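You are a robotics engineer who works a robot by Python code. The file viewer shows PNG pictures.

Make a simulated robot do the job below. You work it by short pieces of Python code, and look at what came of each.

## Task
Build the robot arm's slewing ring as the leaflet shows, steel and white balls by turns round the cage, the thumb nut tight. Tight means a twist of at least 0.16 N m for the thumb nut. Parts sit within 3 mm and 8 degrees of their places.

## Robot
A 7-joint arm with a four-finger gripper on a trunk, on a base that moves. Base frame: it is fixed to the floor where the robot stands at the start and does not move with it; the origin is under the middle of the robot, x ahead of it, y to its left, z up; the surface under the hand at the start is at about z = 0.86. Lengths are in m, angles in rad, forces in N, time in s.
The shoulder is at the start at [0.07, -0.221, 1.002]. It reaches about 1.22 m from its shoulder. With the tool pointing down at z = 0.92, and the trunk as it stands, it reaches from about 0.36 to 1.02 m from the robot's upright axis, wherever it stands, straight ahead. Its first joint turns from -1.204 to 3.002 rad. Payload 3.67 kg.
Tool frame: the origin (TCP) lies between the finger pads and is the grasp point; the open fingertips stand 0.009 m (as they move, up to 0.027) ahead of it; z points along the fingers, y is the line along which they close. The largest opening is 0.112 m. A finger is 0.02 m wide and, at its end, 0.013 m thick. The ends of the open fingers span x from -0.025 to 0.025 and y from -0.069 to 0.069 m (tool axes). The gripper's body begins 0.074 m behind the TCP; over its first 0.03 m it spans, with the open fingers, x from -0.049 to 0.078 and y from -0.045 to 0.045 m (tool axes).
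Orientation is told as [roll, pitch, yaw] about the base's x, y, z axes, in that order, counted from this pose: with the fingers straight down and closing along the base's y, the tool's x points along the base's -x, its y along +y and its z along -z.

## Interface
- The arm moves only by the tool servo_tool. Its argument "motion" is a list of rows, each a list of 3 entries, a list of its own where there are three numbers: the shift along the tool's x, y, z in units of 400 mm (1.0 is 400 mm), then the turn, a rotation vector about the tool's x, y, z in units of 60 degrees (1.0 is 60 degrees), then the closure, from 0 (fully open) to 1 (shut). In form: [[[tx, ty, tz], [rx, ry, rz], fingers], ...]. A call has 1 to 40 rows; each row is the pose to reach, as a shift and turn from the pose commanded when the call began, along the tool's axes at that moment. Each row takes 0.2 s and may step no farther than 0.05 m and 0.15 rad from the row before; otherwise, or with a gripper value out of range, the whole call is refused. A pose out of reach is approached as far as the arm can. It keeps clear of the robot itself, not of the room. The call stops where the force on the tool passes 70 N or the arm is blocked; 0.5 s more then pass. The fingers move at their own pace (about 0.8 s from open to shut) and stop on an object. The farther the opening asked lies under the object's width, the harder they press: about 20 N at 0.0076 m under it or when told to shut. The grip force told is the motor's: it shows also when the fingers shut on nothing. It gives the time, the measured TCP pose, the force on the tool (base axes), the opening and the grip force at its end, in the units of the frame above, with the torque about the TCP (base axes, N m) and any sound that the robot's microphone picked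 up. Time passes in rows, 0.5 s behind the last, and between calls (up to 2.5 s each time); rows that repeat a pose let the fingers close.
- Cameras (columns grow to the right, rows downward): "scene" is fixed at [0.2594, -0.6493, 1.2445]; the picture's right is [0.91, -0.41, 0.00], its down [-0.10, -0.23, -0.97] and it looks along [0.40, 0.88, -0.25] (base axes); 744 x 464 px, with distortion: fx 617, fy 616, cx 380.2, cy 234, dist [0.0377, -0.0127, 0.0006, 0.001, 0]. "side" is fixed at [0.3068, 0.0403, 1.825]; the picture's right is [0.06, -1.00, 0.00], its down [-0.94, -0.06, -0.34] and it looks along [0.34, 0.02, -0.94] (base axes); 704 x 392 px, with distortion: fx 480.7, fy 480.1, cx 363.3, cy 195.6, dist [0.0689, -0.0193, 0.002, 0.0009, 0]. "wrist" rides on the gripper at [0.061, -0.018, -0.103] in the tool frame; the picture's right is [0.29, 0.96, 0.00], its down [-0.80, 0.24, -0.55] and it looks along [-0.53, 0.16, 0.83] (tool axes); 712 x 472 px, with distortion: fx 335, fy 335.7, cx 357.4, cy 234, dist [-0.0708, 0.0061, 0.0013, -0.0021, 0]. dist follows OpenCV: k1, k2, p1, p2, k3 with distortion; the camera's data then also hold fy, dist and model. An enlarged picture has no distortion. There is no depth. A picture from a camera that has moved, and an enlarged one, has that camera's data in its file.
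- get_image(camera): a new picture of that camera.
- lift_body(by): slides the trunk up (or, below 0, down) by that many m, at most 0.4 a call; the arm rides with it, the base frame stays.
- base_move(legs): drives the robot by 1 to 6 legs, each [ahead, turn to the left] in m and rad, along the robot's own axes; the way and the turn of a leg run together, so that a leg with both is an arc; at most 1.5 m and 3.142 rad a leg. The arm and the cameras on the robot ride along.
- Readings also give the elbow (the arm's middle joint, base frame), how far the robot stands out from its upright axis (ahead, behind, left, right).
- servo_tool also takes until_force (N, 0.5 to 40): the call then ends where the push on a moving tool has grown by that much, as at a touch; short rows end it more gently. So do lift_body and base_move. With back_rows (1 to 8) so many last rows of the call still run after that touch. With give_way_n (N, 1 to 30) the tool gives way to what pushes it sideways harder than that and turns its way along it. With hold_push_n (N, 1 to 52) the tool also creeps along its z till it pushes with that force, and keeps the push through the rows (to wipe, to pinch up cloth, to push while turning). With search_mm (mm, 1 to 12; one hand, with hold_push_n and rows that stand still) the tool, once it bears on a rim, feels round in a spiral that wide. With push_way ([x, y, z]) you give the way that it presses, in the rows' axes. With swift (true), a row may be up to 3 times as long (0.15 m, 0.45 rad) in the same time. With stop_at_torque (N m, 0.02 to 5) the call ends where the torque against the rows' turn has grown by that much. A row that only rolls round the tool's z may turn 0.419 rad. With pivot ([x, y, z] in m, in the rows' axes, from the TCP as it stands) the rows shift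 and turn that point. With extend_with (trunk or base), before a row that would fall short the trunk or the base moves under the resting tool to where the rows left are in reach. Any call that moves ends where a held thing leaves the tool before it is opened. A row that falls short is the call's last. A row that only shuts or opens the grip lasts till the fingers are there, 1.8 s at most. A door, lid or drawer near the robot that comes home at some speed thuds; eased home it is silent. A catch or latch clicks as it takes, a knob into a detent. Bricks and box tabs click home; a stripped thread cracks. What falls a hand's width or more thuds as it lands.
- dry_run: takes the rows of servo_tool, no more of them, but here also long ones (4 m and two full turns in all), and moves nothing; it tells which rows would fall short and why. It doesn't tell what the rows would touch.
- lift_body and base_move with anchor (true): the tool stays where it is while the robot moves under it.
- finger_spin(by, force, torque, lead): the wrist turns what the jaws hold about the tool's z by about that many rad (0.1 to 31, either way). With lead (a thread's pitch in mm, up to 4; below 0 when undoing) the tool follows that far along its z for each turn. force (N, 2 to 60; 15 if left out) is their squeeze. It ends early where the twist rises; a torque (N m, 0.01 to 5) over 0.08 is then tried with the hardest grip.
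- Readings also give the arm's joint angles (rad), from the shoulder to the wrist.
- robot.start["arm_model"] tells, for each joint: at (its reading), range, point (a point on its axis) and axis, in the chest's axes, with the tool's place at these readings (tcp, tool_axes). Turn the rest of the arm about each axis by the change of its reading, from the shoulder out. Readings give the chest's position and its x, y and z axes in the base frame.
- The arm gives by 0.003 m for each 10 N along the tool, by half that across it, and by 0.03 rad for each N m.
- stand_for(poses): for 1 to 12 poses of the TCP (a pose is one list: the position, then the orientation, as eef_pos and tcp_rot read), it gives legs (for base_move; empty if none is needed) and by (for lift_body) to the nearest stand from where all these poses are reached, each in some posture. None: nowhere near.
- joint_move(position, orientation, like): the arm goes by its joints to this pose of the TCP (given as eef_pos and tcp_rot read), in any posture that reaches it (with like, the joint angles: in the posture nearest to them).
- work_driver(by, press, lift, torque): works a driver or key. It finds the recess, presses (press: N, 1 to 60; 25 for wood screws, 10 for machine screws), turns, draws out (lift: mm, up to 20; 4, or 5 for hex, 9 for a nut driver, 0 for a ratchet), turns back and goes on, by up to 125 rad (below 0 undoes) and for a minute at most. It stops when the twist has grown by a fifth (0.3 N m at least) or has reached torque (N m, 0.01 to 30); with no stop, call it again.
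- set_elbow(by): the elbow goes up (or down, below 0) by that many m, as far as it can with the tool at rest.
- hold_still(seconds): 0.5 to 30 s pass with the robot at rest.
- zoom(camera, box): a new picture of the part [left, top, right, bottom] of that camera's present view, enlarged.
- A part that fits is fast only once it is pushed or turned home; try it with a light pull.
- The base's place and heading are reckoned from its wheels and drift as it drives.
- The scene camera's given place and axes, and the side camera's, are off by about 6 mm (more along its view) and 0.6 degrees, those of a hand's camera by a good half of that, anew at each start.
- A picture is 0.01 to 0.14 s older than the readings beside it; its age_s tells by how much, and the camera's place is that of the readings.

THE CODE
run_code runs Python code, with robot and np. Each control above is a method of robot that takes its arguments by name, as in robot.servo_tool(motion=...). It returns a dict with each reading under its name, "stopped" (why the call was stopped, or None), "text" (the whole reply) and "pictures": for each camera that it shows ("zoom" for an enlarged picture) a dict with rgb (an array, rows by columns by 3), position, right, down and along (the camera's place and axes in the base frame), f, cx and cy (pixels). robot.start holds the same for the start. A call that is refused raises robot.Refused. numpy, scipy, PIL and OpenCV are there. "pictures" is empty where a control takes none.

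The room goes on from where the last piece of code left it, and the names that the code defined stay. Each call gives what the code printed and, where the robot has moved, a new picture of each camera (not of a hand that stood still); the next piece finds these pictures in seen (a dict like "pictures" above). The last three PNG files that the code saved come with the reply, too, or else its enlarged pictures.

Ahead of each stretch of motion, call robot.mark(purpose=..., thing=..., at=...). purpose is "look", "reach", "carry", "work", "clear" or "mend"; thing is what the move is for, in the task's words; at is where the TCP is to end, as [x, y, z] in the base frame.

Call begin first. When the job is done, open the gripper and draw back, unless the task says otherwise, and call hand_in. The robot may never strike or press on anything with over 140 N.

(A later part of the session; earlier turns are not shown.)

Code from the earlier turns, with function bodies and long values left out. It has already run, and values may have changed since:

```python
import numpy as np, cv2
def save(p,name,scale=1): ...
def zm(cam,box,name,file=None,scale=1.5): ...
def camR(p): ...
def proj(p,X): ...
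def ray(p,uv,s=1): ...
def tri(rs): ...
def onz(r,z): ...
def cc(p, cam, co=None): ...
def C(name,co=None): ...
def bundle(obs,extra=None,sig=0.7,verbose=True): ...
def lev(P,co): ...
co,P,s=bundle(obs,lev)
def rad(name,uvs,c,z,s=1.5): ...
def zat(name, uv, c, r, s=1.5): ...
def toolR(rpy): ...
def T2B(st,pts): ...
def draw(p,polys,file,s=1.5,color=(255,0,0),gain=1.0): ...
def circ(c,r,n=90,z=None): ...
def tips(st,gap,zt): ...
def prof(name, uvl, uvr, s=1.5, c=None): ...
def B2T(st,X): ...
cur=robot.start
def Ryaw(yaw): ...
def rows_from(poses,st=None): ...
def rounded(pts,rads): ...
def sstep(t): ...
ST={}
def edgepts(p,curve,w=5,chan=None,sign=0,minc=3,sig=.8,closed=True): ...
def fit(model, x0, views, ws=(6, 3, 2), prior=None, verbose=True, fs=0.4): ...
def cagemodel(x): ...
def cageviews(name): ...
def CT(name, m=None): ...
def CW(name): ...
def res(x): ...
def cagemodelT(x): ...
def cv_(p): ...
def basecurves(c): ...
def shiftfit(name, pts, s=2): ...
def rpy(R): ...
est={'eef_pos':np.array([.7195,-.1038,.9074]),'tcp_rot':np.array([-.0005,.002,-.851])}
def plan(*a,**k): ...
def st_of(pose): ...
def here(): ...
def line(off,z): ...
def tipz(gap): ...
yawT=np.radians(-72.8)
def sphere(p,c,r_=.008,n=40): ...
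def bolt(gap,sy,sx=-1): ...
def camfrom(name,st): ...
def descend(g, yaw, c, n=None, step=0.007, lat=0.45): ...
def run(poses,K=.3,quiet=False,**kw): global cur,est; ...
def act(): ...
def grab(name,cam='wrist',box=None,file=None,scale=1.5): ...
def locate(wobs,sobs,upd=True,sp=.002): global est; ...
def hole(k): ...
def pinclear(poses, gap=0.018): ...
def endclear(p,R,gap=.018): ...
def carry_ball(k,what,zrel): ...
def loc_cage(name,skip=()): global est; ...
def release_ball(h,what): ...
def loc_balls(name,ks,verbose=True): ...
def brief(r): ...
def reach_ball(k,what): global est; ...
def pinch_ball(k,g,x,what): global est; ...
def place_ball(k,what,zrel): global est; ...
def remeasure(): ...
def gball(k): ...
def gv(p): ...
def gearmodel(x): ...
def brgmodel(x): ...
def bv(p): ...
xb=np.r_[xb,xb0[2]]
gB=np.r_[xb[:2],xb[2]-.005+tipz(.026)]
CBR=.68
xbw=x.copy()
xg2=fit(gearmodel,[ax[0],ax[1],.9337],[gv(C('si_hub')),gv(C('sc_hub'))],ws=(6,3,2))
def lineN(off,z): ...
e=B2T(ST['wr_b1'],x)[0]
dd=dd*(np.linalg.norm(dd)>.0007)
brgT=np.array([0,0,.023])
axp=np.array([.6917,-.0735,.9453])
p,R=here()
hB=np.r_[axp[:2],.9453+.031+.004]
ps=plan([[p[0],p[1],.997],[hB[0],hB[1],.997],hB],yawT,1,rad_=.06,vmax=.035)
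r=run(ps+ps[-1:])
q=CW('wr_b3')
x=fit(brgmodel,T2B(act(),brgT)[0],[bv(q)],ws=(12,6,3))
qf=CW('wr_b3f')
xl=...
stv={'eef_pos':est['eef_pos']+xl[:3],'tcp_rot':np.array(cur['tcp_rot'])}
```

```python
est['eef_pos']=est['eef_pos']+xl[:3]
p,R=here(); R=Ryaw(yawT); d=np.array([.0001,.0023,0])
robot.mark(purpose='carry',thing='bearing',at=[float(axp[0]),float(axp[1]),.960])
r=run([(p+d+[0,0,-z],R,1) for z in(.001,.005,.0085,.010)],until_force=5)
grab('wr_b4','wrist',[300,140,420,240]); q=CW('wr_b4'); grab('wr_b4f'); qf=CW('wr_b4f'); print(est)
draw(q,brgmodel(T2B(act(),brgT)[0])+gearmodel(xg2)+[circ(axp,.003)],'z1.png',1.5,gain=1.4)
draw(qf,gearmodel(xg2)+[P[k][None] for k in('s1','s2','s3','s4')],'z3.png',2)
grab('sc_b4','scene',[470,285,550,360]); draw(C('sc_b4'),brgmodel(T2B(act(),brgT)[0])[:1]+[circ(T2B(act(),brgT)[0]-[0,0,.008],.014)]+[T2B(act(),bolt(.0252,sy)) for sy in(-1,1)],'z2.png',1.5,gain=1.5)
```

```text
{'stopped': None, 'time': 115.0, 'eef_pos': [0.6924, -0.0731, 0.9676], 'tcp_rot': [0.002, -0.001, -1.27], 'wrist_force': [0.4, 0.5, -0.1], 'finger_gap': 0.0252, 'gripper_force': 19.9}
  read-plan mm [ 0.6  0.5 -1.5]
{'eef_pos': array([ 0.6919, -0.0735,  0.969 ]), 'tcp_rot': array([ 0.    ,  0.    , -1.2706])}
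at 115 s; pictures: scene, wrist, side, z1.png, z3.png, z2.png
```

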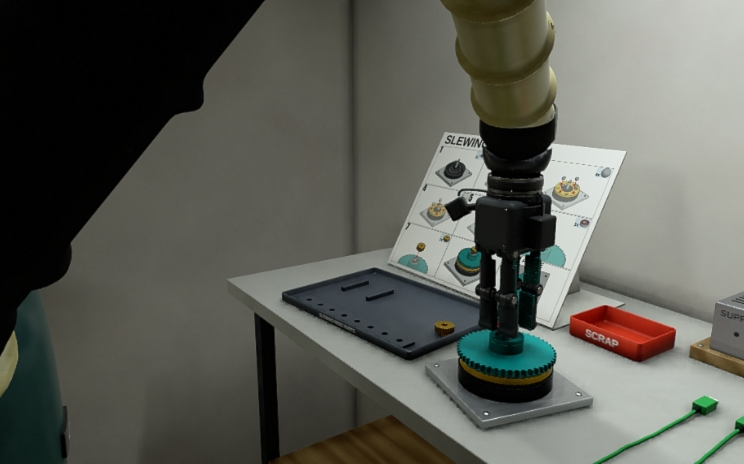

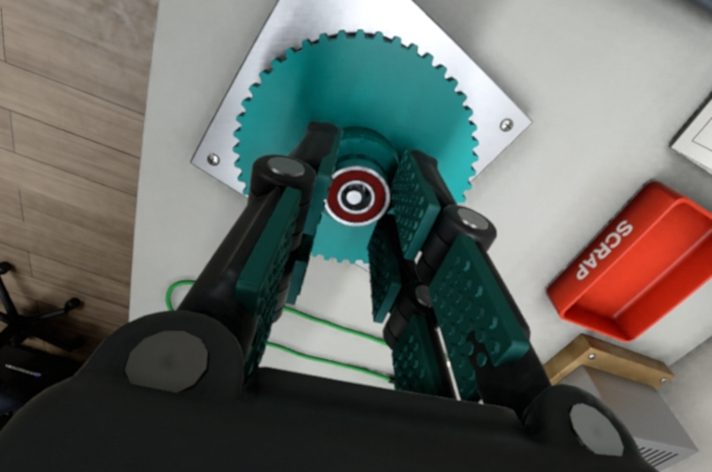

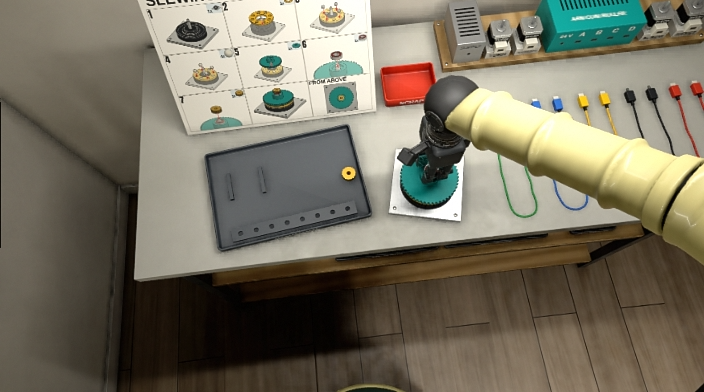

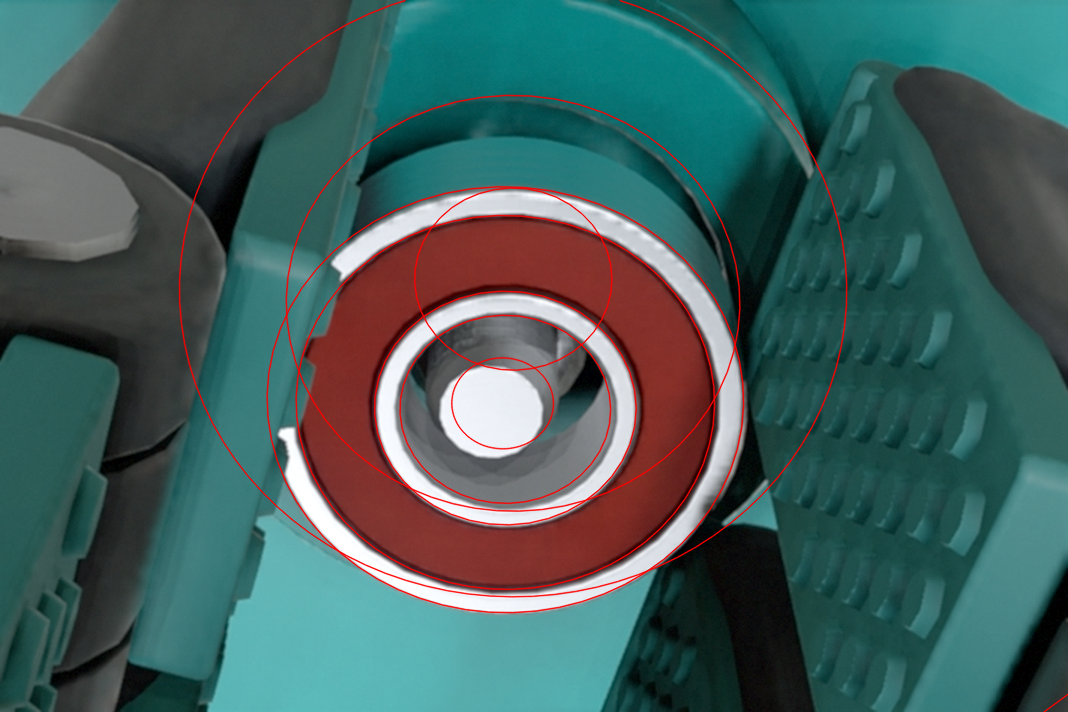

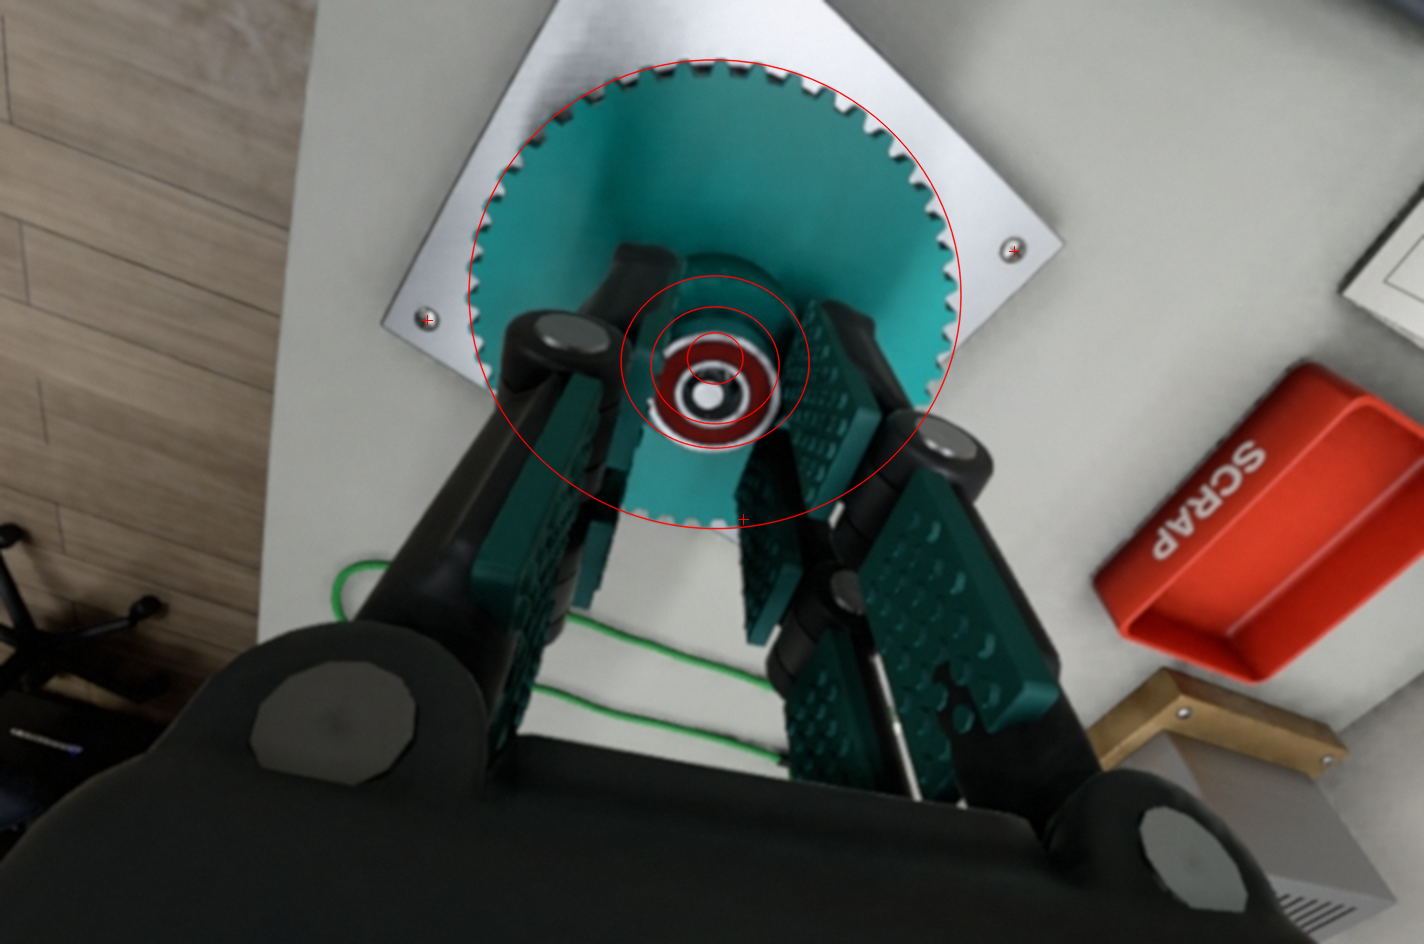

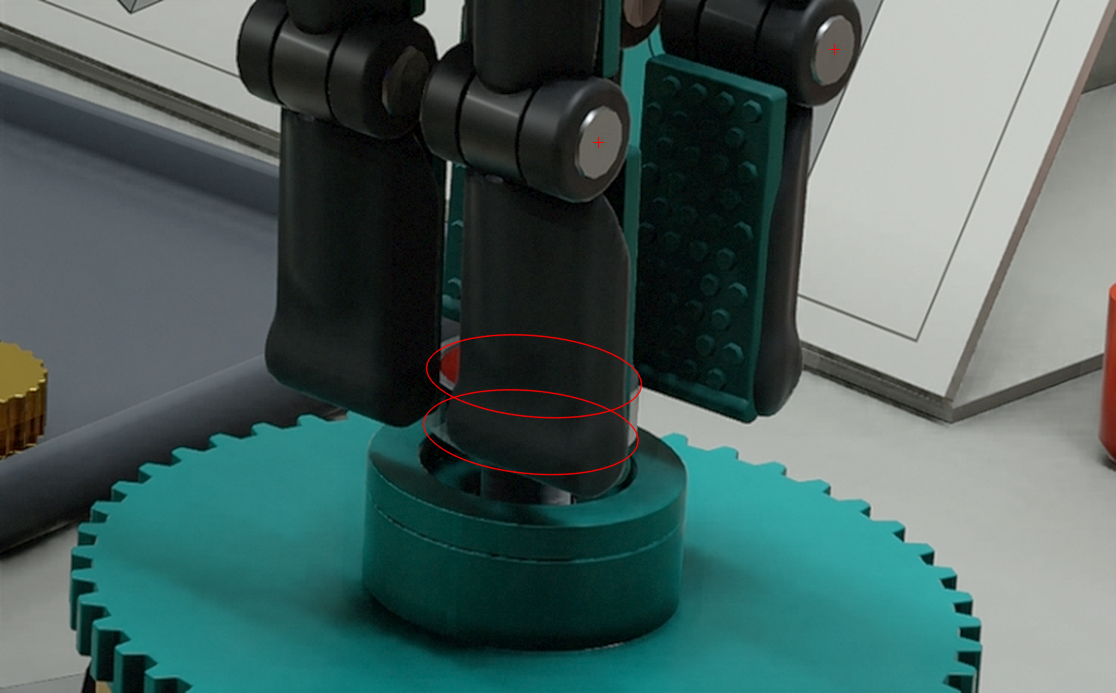

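```python
est['eef_pos']=np.r_[axp[:2]+[.00047,.00088],est['eef_pos'][2]]
p,R=here(); d=np.array([-.0003,-.0006,0])
r=run([(p+d+[0,0,-z],R,1) for z in(.001,.003,.005,.007,.009,.0105,.012,.013)],until_force=8); print(r['ft_torque'])
grab('wr_b5','wrist',[300,140,420,240],'z1.png'); 
grab('sc_b5','scene',[470,290,550,365]); draw(C('sc_b5'),[T2B(act(),bolt(.0252,sy)) for sy in(-1,1)]+[circ(axp,.014,z=.9367)],'z2.png',1.5,gain=1.5)
```

```text
{'stopped': "stopped in row 6: the force on the tool changed by as much as was asked; the commanded pose now lies on the row's line, as far along as the tool got", 'time': 116.8, 'eef_pos': [0.6924, -0.0734, 0.9614], 'tcp_rot': [0.002, -0.001, -1.27], 'wrist_force': [0.3, 0.5, -0.1], 'finger_gap': 0.0252, 'gripper_force': 19.7}
  > stopped in row 6: the force on the tool changed by as much as was asked; the commanded pose now lies on the row's line, as far along as the tool got
  read-plan mm [ 0.5 -0.2  5.4]
[0.01, -0.02, 0.01]
at 117 s; pictures: scene, wrist, side, z1.png, z2.png
```

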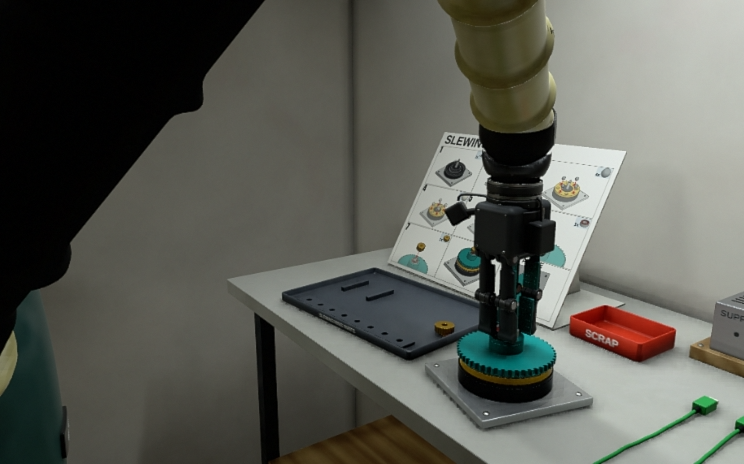

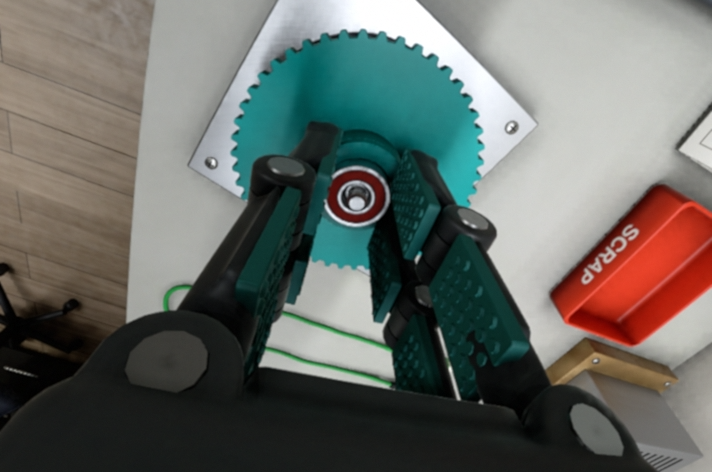

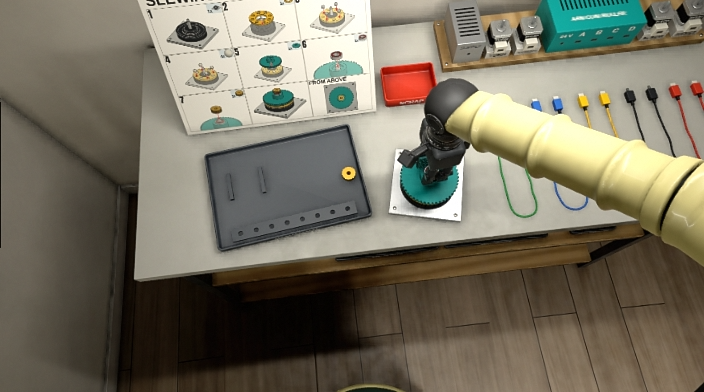

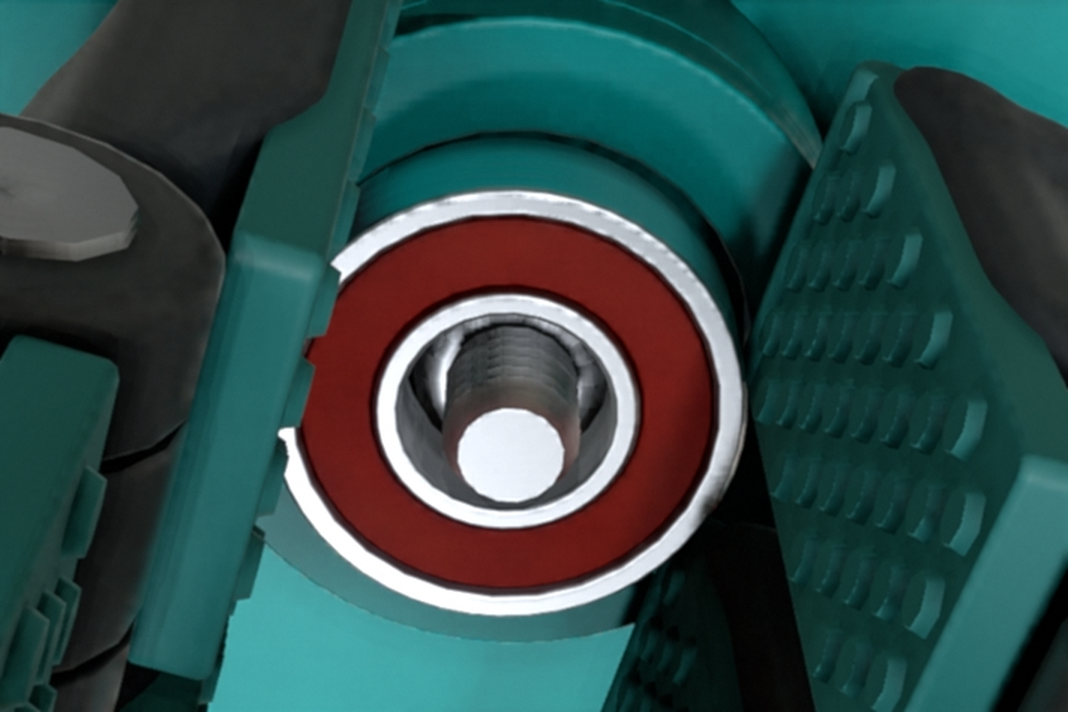

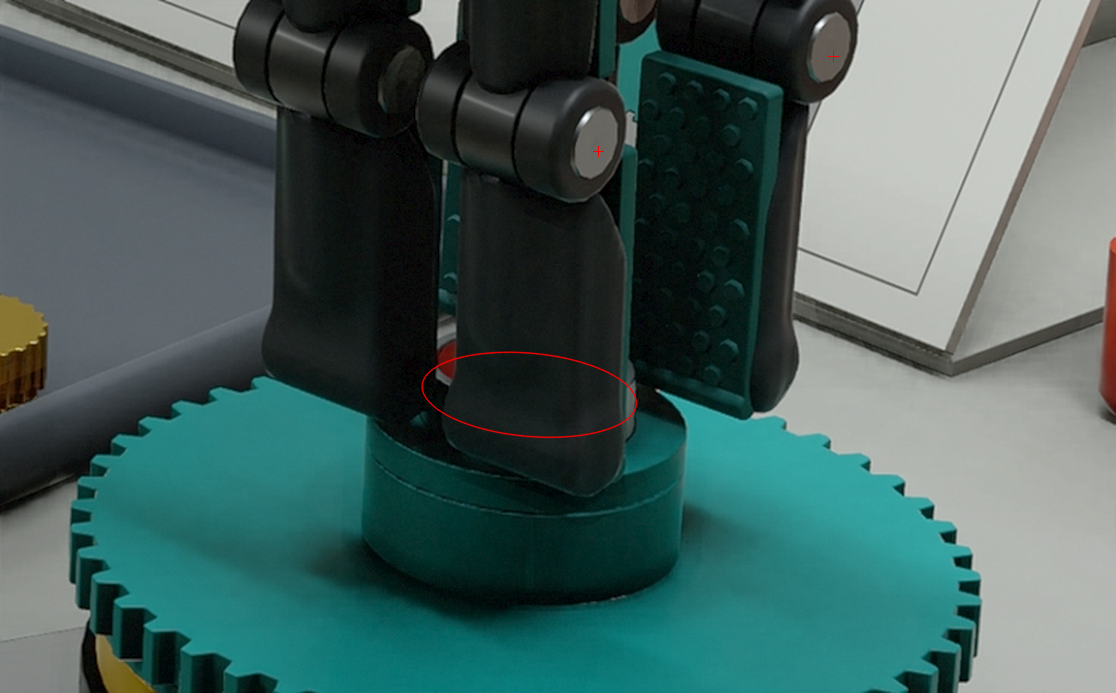

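```python
grab('wr_b5w','wrist',[260,100,460,280]); q=CT('wr_b5'); qw=CT('wr_b5w')
def tcirc(c,r_,n=60,dz=0): return circ([c[0],c[1],c[2]+dz],r_,n)
xb_=fit(lambda x:[tcirc(x,.014),tcirc(x,.0123),tcirc(x,.0077),tcirc(x,.0062)],brgT,[(q,[(0,None,-1,3,None),(1,None,1,3,None),(2,None,-1,3,None),(3,None,1,3,None)])],ws=(8,4,2)); print('bearing',xb_*1000)
o,dv=ray(q,(511,455),1.5); 
for z in(.015,.016,.017,.018,.019): print('pin top',(o+dv*(z-o[2])/dv[2])*1000)
xh=fit(lambda x:[tcirc(x,.021,120),tcirc(x,.01435,120)],[0,0,.029],[(q,[(0,None,0,.7,None),(1,None,1,1,None)])],ws=(15,8,4)); print('hub',xh*1000)
draw(q,[tcirc(xb_,.014),tcirc(xb_,.0062),tcirc(xh,.021),tcirc(xh,.01435)],'z1.png',2,gain=1.6)
grab('wr_b5f'); draw(CW('wr_b5f'),gearmodel(xg2)+[P[k][None] for k in('s1','s2','s3','s4')],'z3.png',2)
grab('sc_b5z','scene',[485,322,530,352],'z2.png',2)
```

```text
fit n 108 med 0.47 x [-0.0002  0.0002  0.0229]
bearing [-0.1871  0.2258 22.9182]
pin top [ 1.4669 -0.0188 15.    ]
pin top [ 0.9473  0.1339 16.    ]
pin top [ 0.4277  0.2865 17.    ]
pin top [-0.0919  0.4391 18.    ]
pin top [-0.6115  0.5918 19.    ]
fit n 147 med 0.61 x [0.0003 0.0005 0.0302]
hub [ 0.3056  0.4907 30.1662]
at 117 s; pictures: z1.png, z3.png, z2.png
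```

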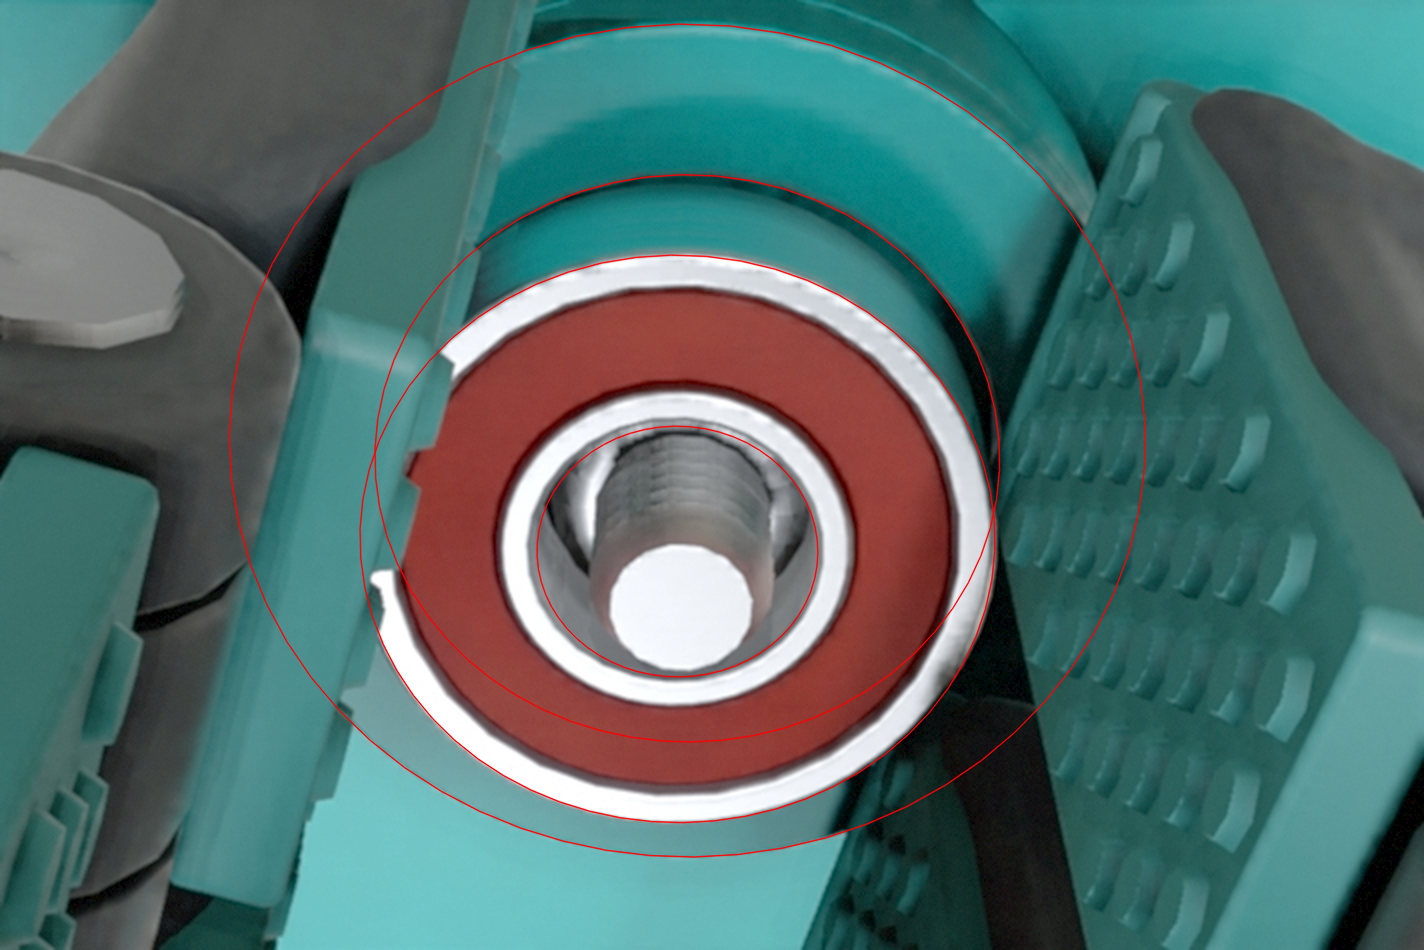

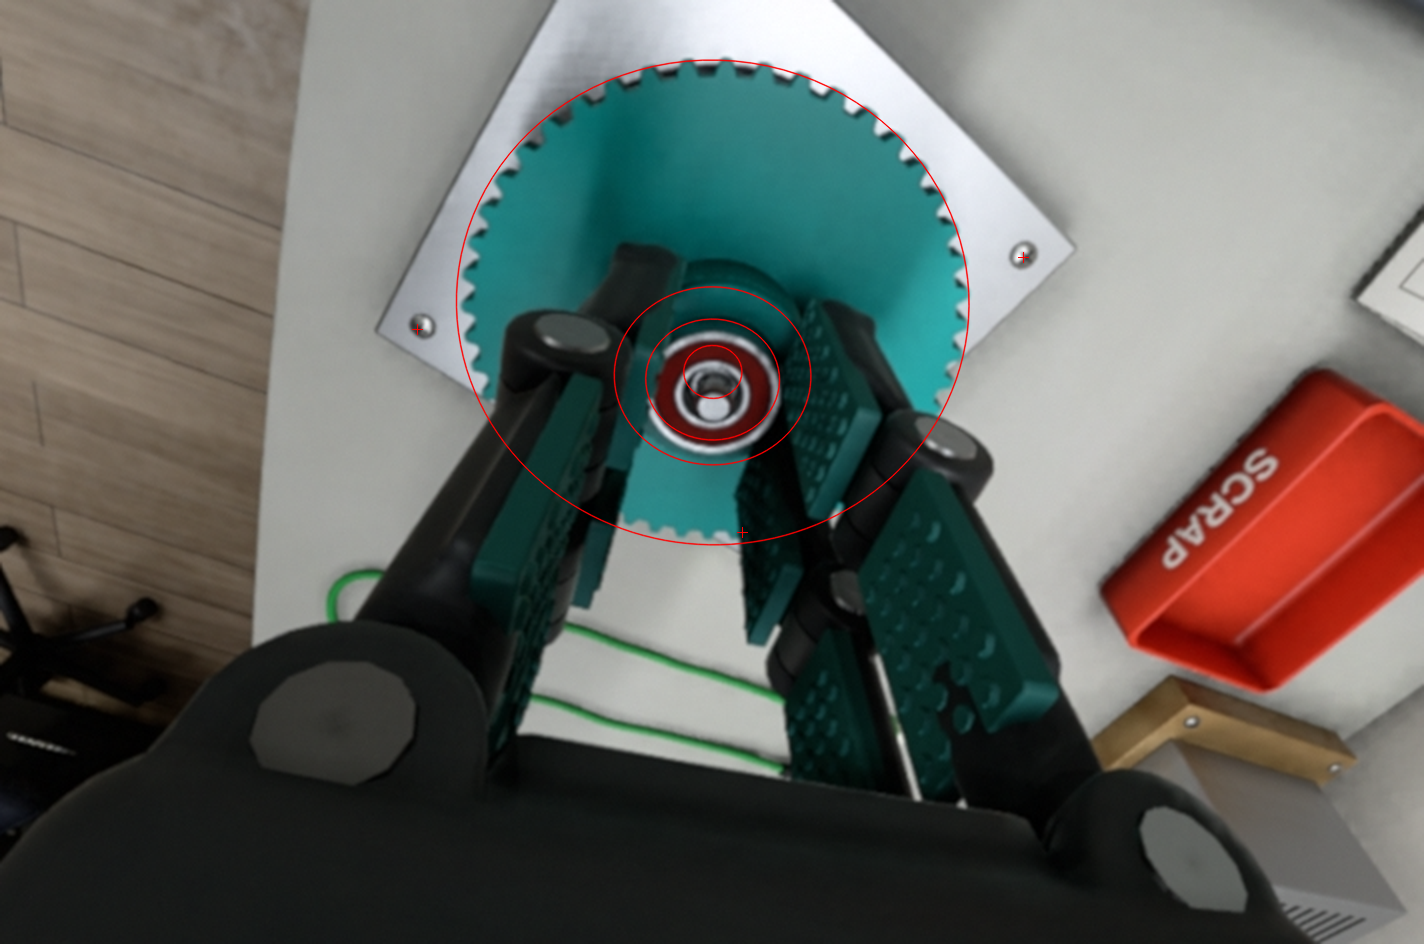

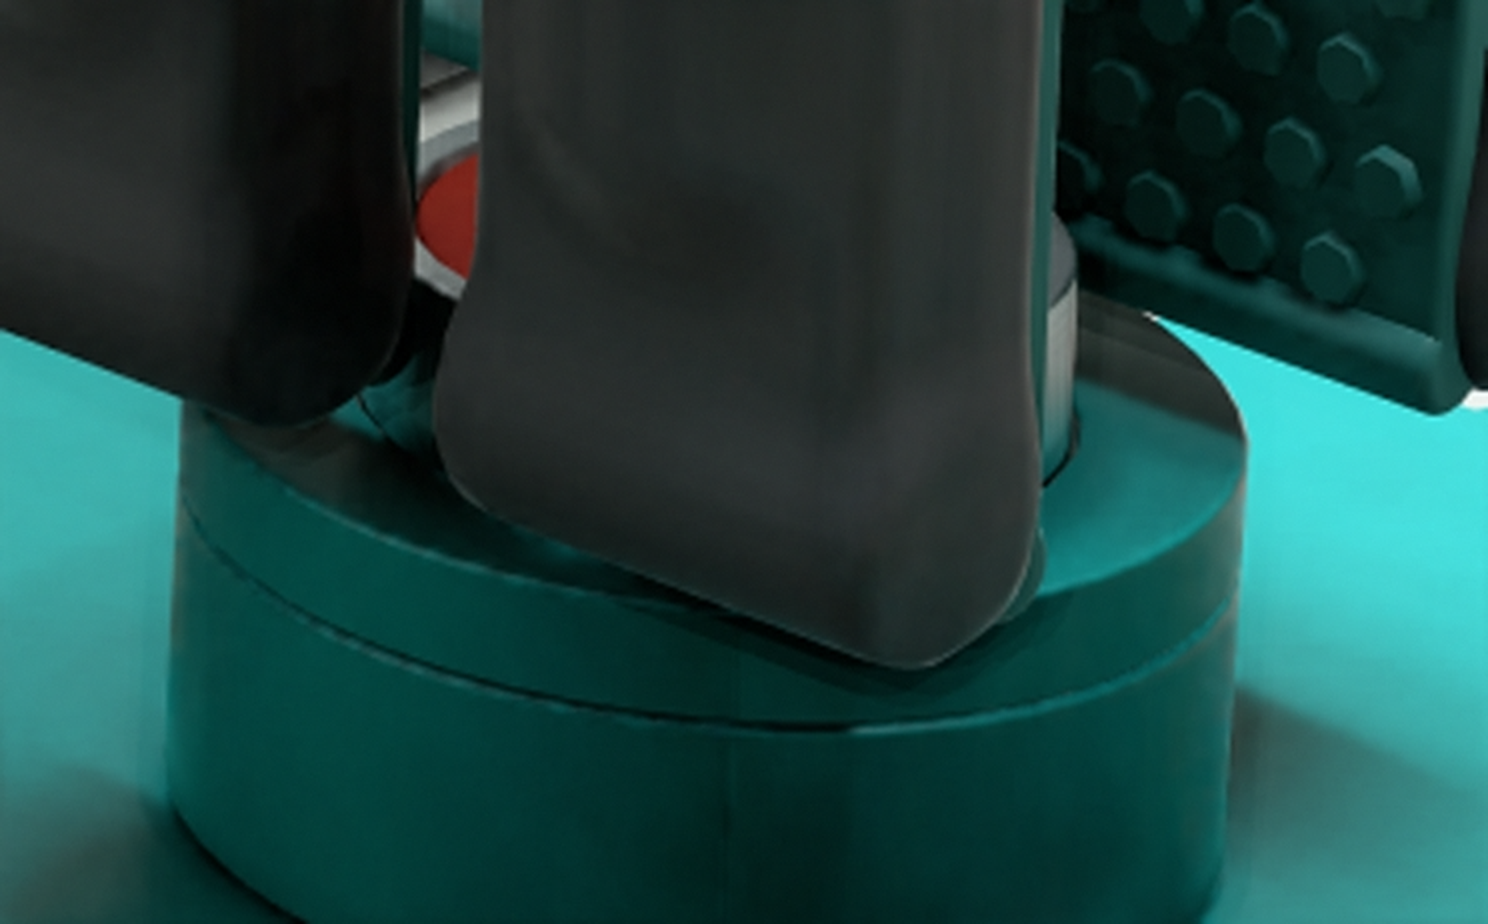

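```python
est['eef_pos']=np.array([.6917,-.0735,.9632])
p,R=here()
robot.mark(purpose='work',thing='bearing',at=list(map(float,p+[0,0,-.004])))
r=run([(p+[0,0,-z],R,1) for z in np.arange(1,9)*.0015],until_force=22); print(r['ft_torque'])
def brgstate(n):
    grab(n,'wrist',[300,140,420,240]); q=CT(n)
    xb_=fit(lambda x:[tcirc(x,.014),tcirc(x,.0123),tcirc(x,.0077),tcirc(x,.0062)],brgT,[(q,[(0,None,-1,3,None),(1,None,1,3,None),(2,None,-1,3,None)])],ws=(12,8,4,2)); print('bearing',xb_*1000)
    xh=fit(lambda x:[tcirc(x,.021,120),tcirc(x,.01435,120)],[0,0,.027],[(q,[(0,None,0,.7,None),(1,None,1,1,None)])],ws=(15,8,4)); print('hub',xh*1000)
    draw(q,[tcirc(xb_,.014),tcirc(xh,.021),tcirc(xh,.01435)],'z1.png',1.5,gain=1.6)
brgstate('wr_b6'); grab('sc_b6z','scene',[485,322,530,352],'z2.png',1.5)
```

```text
{'stopped': None, 'time': 118.7, 'eef_pos': [0.6928, -0.0742, 0.9594], 'tcp_rot': [0.002, -0.001, -1.272], 'wrist_force': [-1.5, -5.3, 19.5], 'finger_gap': 0.0252, 'gripper_force': 19.5}
  read-plan mm [ 1.1 -0.7  8.2]
[-0.11, 0.11, 0.04]
fit n 104 med 0.44 x [-0.0005  0.0002  0.0236]
bearing [-0.5111  0.19   23.5969]
fit n 151 med 0.75 x [-0.      0.0002  0.0272]
hub [-0.0475  0.1605 27.2022]
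at 119 s; pictures: scene, wrist, side, z1.png, z2.png
```

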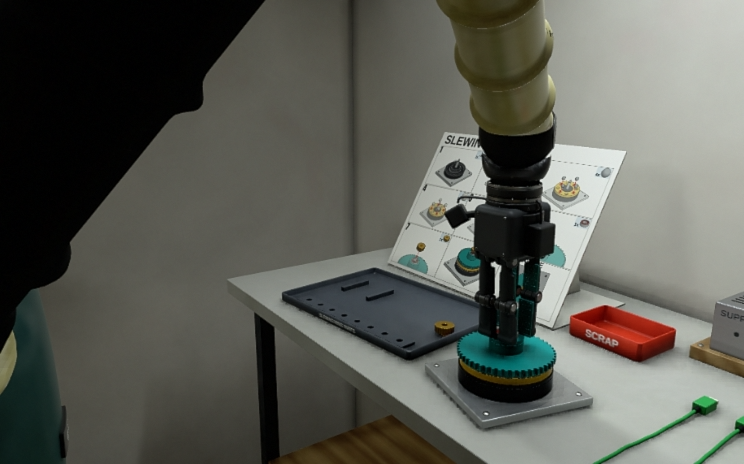

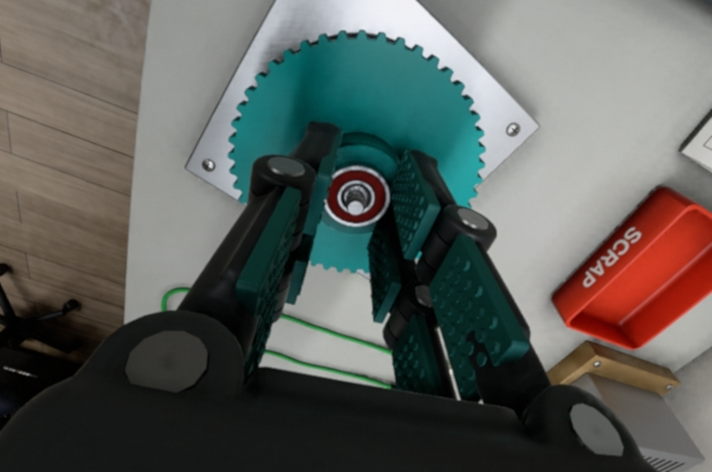

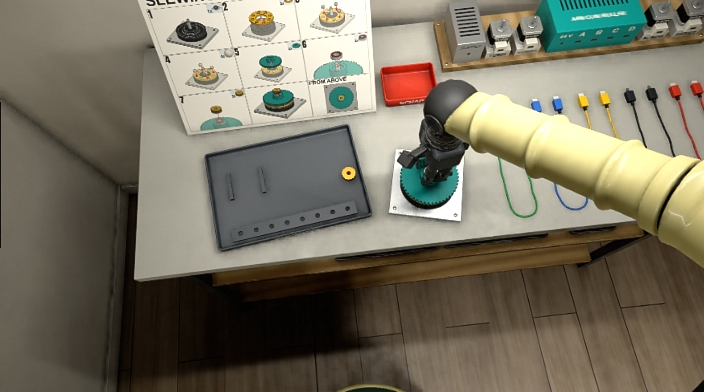

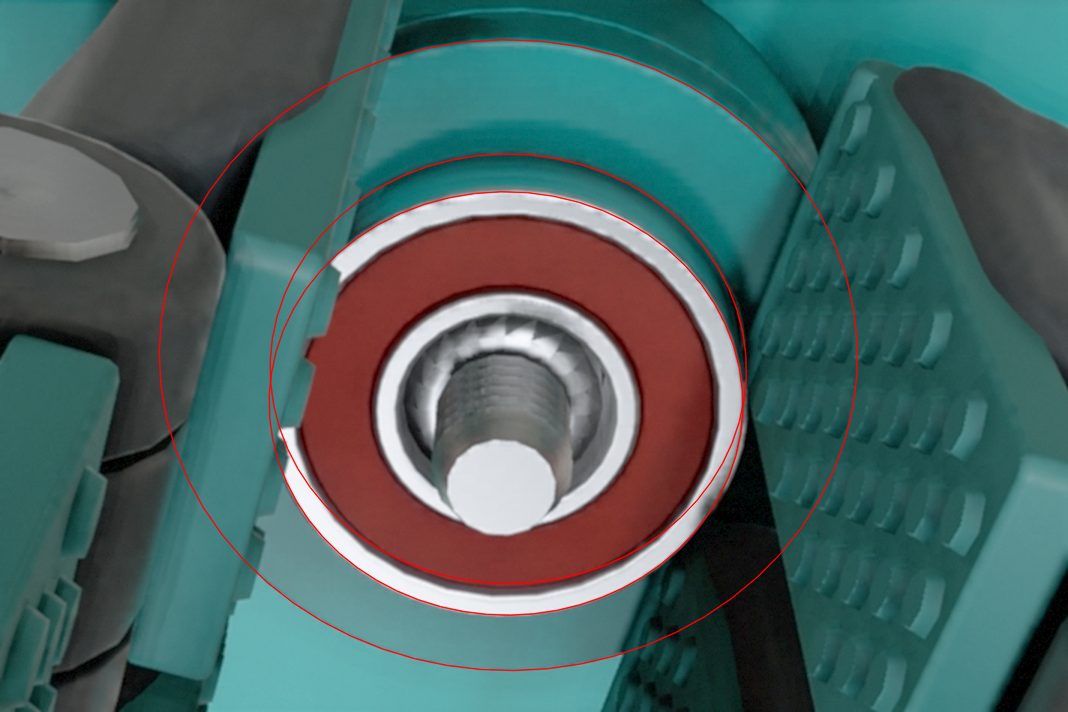

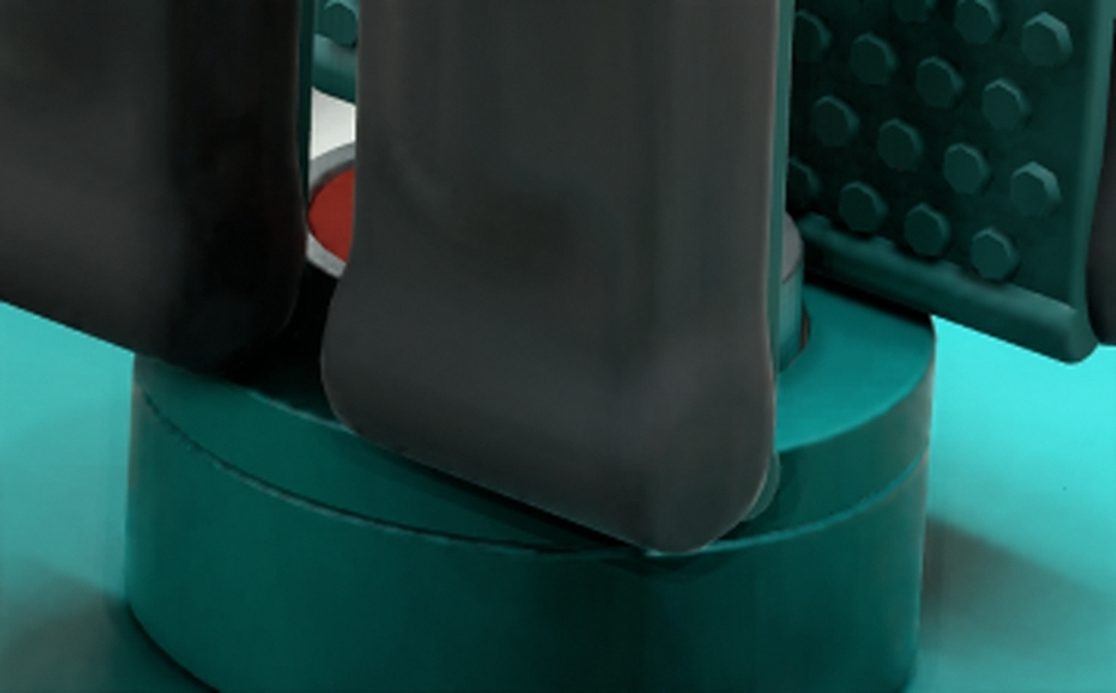

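```python
print(est)
p,R=here()   # still the commanded pose, about 8 mm under the real one
p0=np.array([.6917,-.0735,.9512]); est['eef_pos']=p0
robot.mark(purpose='clear',thing='bearing',at=[.6917,-.0735,.9665])
r=run([(p0+[0,0,.005],R,1),(p0+[0,0,.0085],R,1),(p0+[0,0,.0088],R,.70),(p0+[0,0,.012],R,.70),(p0+[0,0,.0155],R,.70)])
def brgstate(n,b0,h0):
    grab(n,'wrist',[300,130,420,230]); q=CT(n)
    xb_=fit(lambda x:[tcirc(x,.014),tcirc(x,.0123),tcirc(x,.0077),tcirc(x,.0062)],[0,0,b0],[(q,[(0,None,-1,3,None),(1,None,1,3,None),(2,None,-1,3,None)])],ws=(16,8,4,2)); print('bearing',xb_*1000)
    xh=fit(lambda x:[tcirc(x,.021,120),tcirc(x,.01435,120)],[0,0,h0],[(q,[(0,None,0,.7,None),(1,None,1,1,None)])],ws=(15,8,4)); print('hub',xh*1000)
    draw(q,[tcirc(xb_,.014),tcirc(xh,.021),tcirc(xh,.01435)],'z1.png',1.5,gain=1.6)
brgstate('wr_b7',.0295,.033); grab('sc_b7z','scene',[485,322,530,352]); draw(C('sc_b7z'),[circ(axp,.014,z=.9366)],'z2.png',1.5,gain=1.4)
```

```text
{'eef_pos': array([ 0.6918, -0.0736,  0.952 ]), 'tcp_rot': array([ 0.    ,  0.    , -1.2706])}
{'stopped': None, 'time': 120.2, 'eef_pos': [0.6923, -0.0732, 0.9657], 'tcp_rot': [0.002, -0.001, -1.269], 'wrist_force': [0.0, -0.3, -0.3], 'finger_gap': 0.0335, 'gripper_force': 0.1}
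  read-plan mm [ 0.6  0.3 -1. ]
fit n 115 med 0.21 x [-0.0005 -0.0001  0.0311]
bearing [-0.5264 -0.0966 31.1409]
fit n 206 med 1.0 x [0.0008 0.     0.032 ]
hub [ 0.8221  0.0433 31.9805]
at 120 s; pictures: scene, wrist, side, z1.png, z2.png
```

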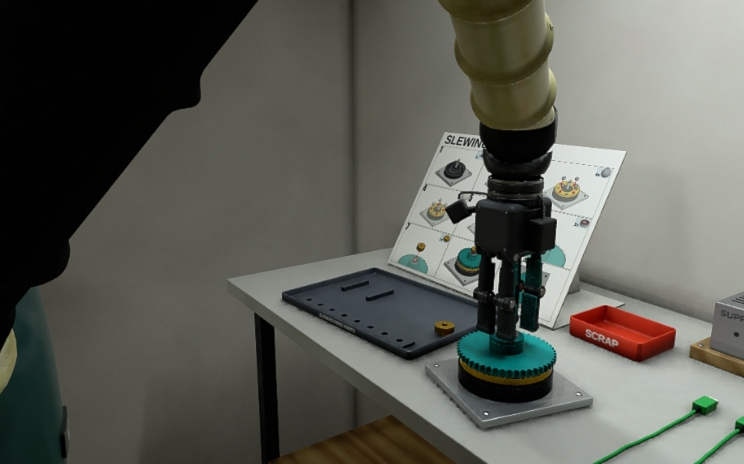

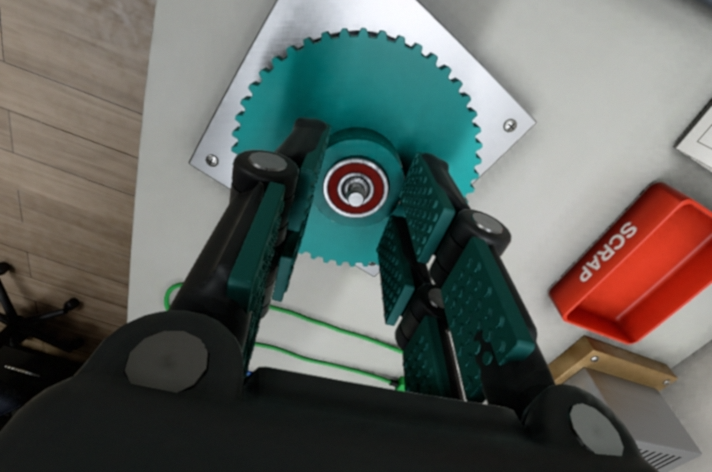

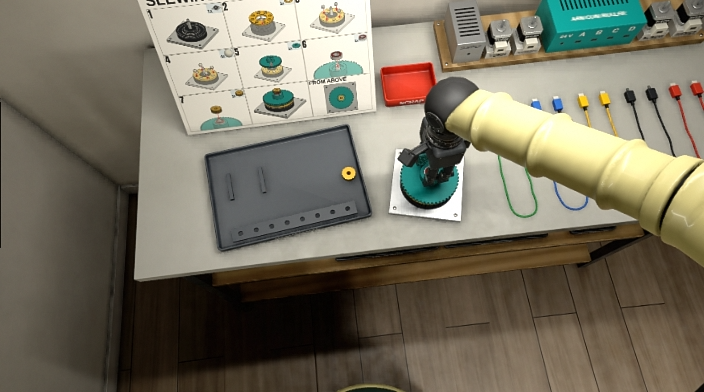

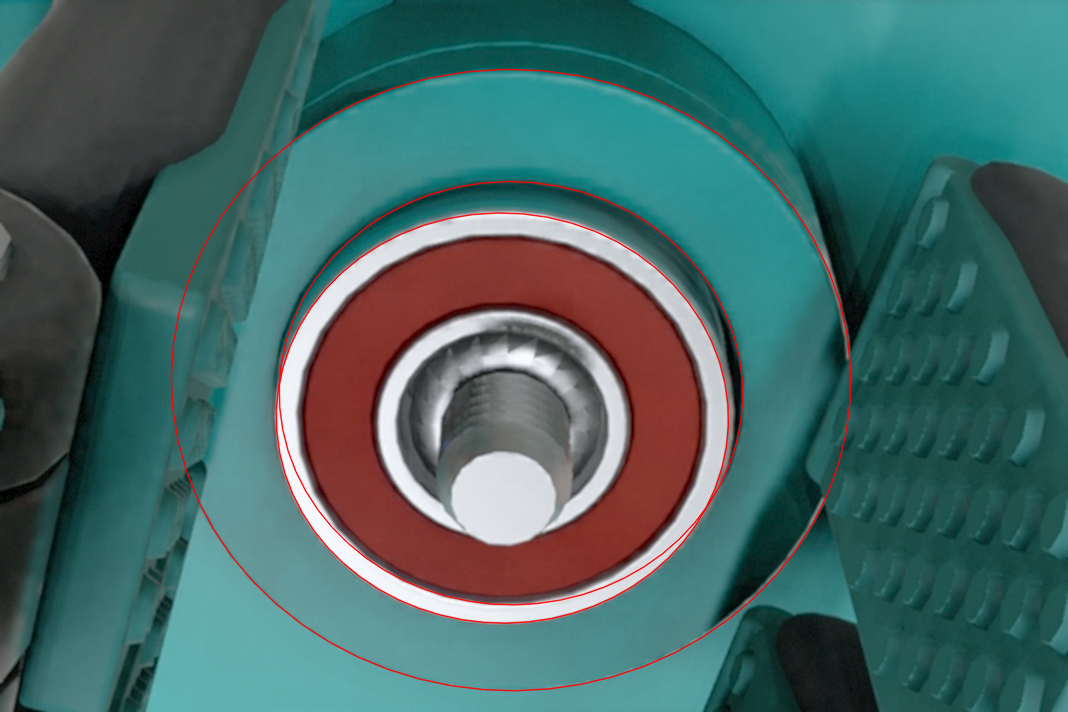

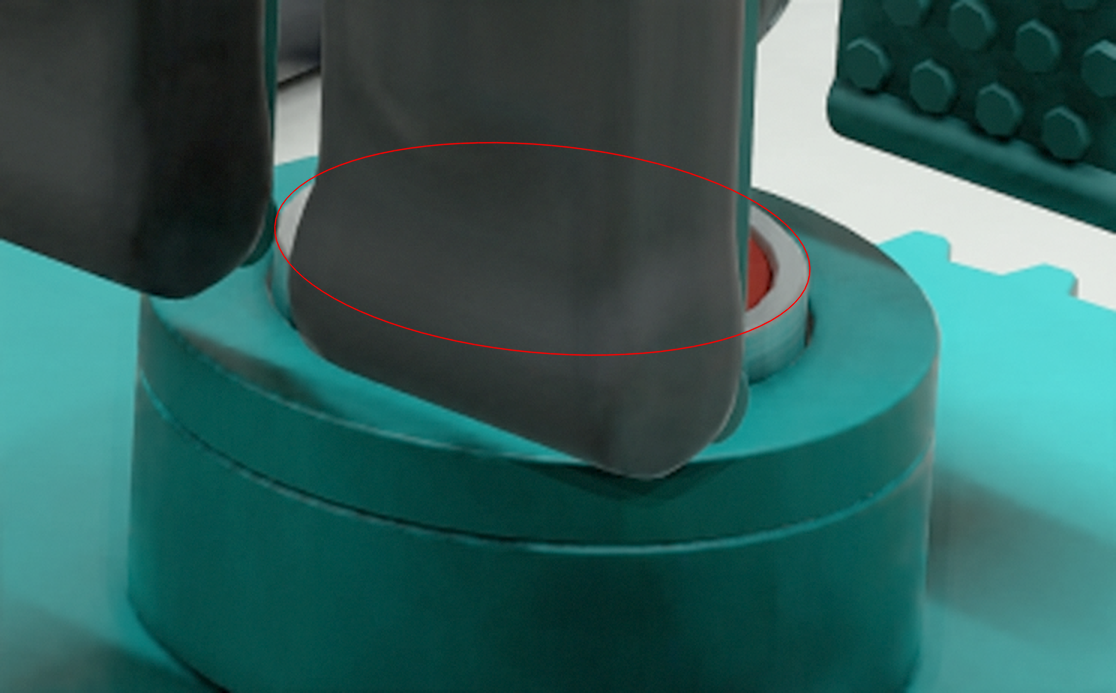

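```python
est['eef_pos']=np.array([.6918,-.0734,.9666])
grab('si_n','side',[325,150,375,195]); grab('sc_n','scene',[425,312,465,342])
def nutmodel(x): return [circ(x,.00455,40),circ(x,.015,90)]
xn=fit(nutmodel,P['nut']+[-.0005,.001,0],[(C('si_n'),[(0,None,1,1,None)]),(C('sc_n'),[(0,None,1,1,None)])],ws=(10,5,3))
draw(C('sc_n'),nutmodel(xn)+[circ(xn,.015,z=.871),circ(xn,.008,z=.866)],'z2.png',1.5,gain=1.8)
gN=np.r_[xn[:2],.8778+tipz(.028)]; CN=.66
p,R=here()
ps=plan([[p[0],p[1],1.0],[gN[0],gN[1],.965],gN+[0,0,.012]],yawT,.70,CN,rad_=.03,cspan=(.4,.7),vmax=.038); print(len(ps)); print(np.array([np.r_[q[0],q[2]] for q in ps]))
robot.mark(purpose='reach',thing='thumb nut',at=list(map(float,gN)))
r=run(ps+ps[-1:]); assert not r['stopped']
grab('wr_n1','wrist',[280,110,440,260]); q=CW('wr_n1')
x=fit(nutmodel,xn,[(q,[(0,None,1,1,None)])],ws=(16,8,4),prior=lambda x:np.repeat((x[2]-xn[2])/.001,30)); print((x-xn)*1000)
nut0=x; draw(q,nutmodel(x)+[lineN(.024,.8775),lineN(.028,.8775)],'z1.png',1.5,gain=1.5)
grab('sc_n1','scene',[405,270,495,350]); draw(C('sc_n1'),[T2B(act(),bolt(cur['finger_gap'],sy)) for sy in(-1,1)]+tips(act(),cur['finger_gap'],tipz(cur['finger_gap'])),'z3.png',1.5,gain=1.5)
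```

```text
fit n 80 med 0.25 x [0.7038 0.0941 0.8806]
9
[[ 0.6919 -0.0716  0.9825  0.7   ]
 [ 0.6934 -0.0516  0.9949  0.7   ]
 [ 0.6956 -0.0203  0.9889  0.7   ]
 [ 0.6981  0.0139  0.9818  0.6941]
 [ 0.7005  0.0481  0.9746  0.6793]
 [ 0.7027  0.0787  0.966   0.6644]
 [ 0.7037  0.0932  0.9449  0.66  ]
 [ 0.7038  0.0941  0.9263  0.66  ]
 [ 0.7038  0.0941  0.917   0.66  ]]
{'stopped': None, 'time': 122.7, 'eef_pos': [0.7034, 0.0958, 0.9173], 'tcp_rot': [0.0, -0.002, -1.27], 'wrist_force': [0.6, -0.8, 0.5], 'finger_gap': 0.0379, 'gripper_force': 0.1}
  read-plan mm [-0.4  1.7  0.3]
fit n 70 med 0.18 x [0.7046 0.0941 0.8807]
[0.8344 0.0164 0.048 ]
at 123 s; pictures: scene, wrist, side, z2.png, z1.png, z3.png
```

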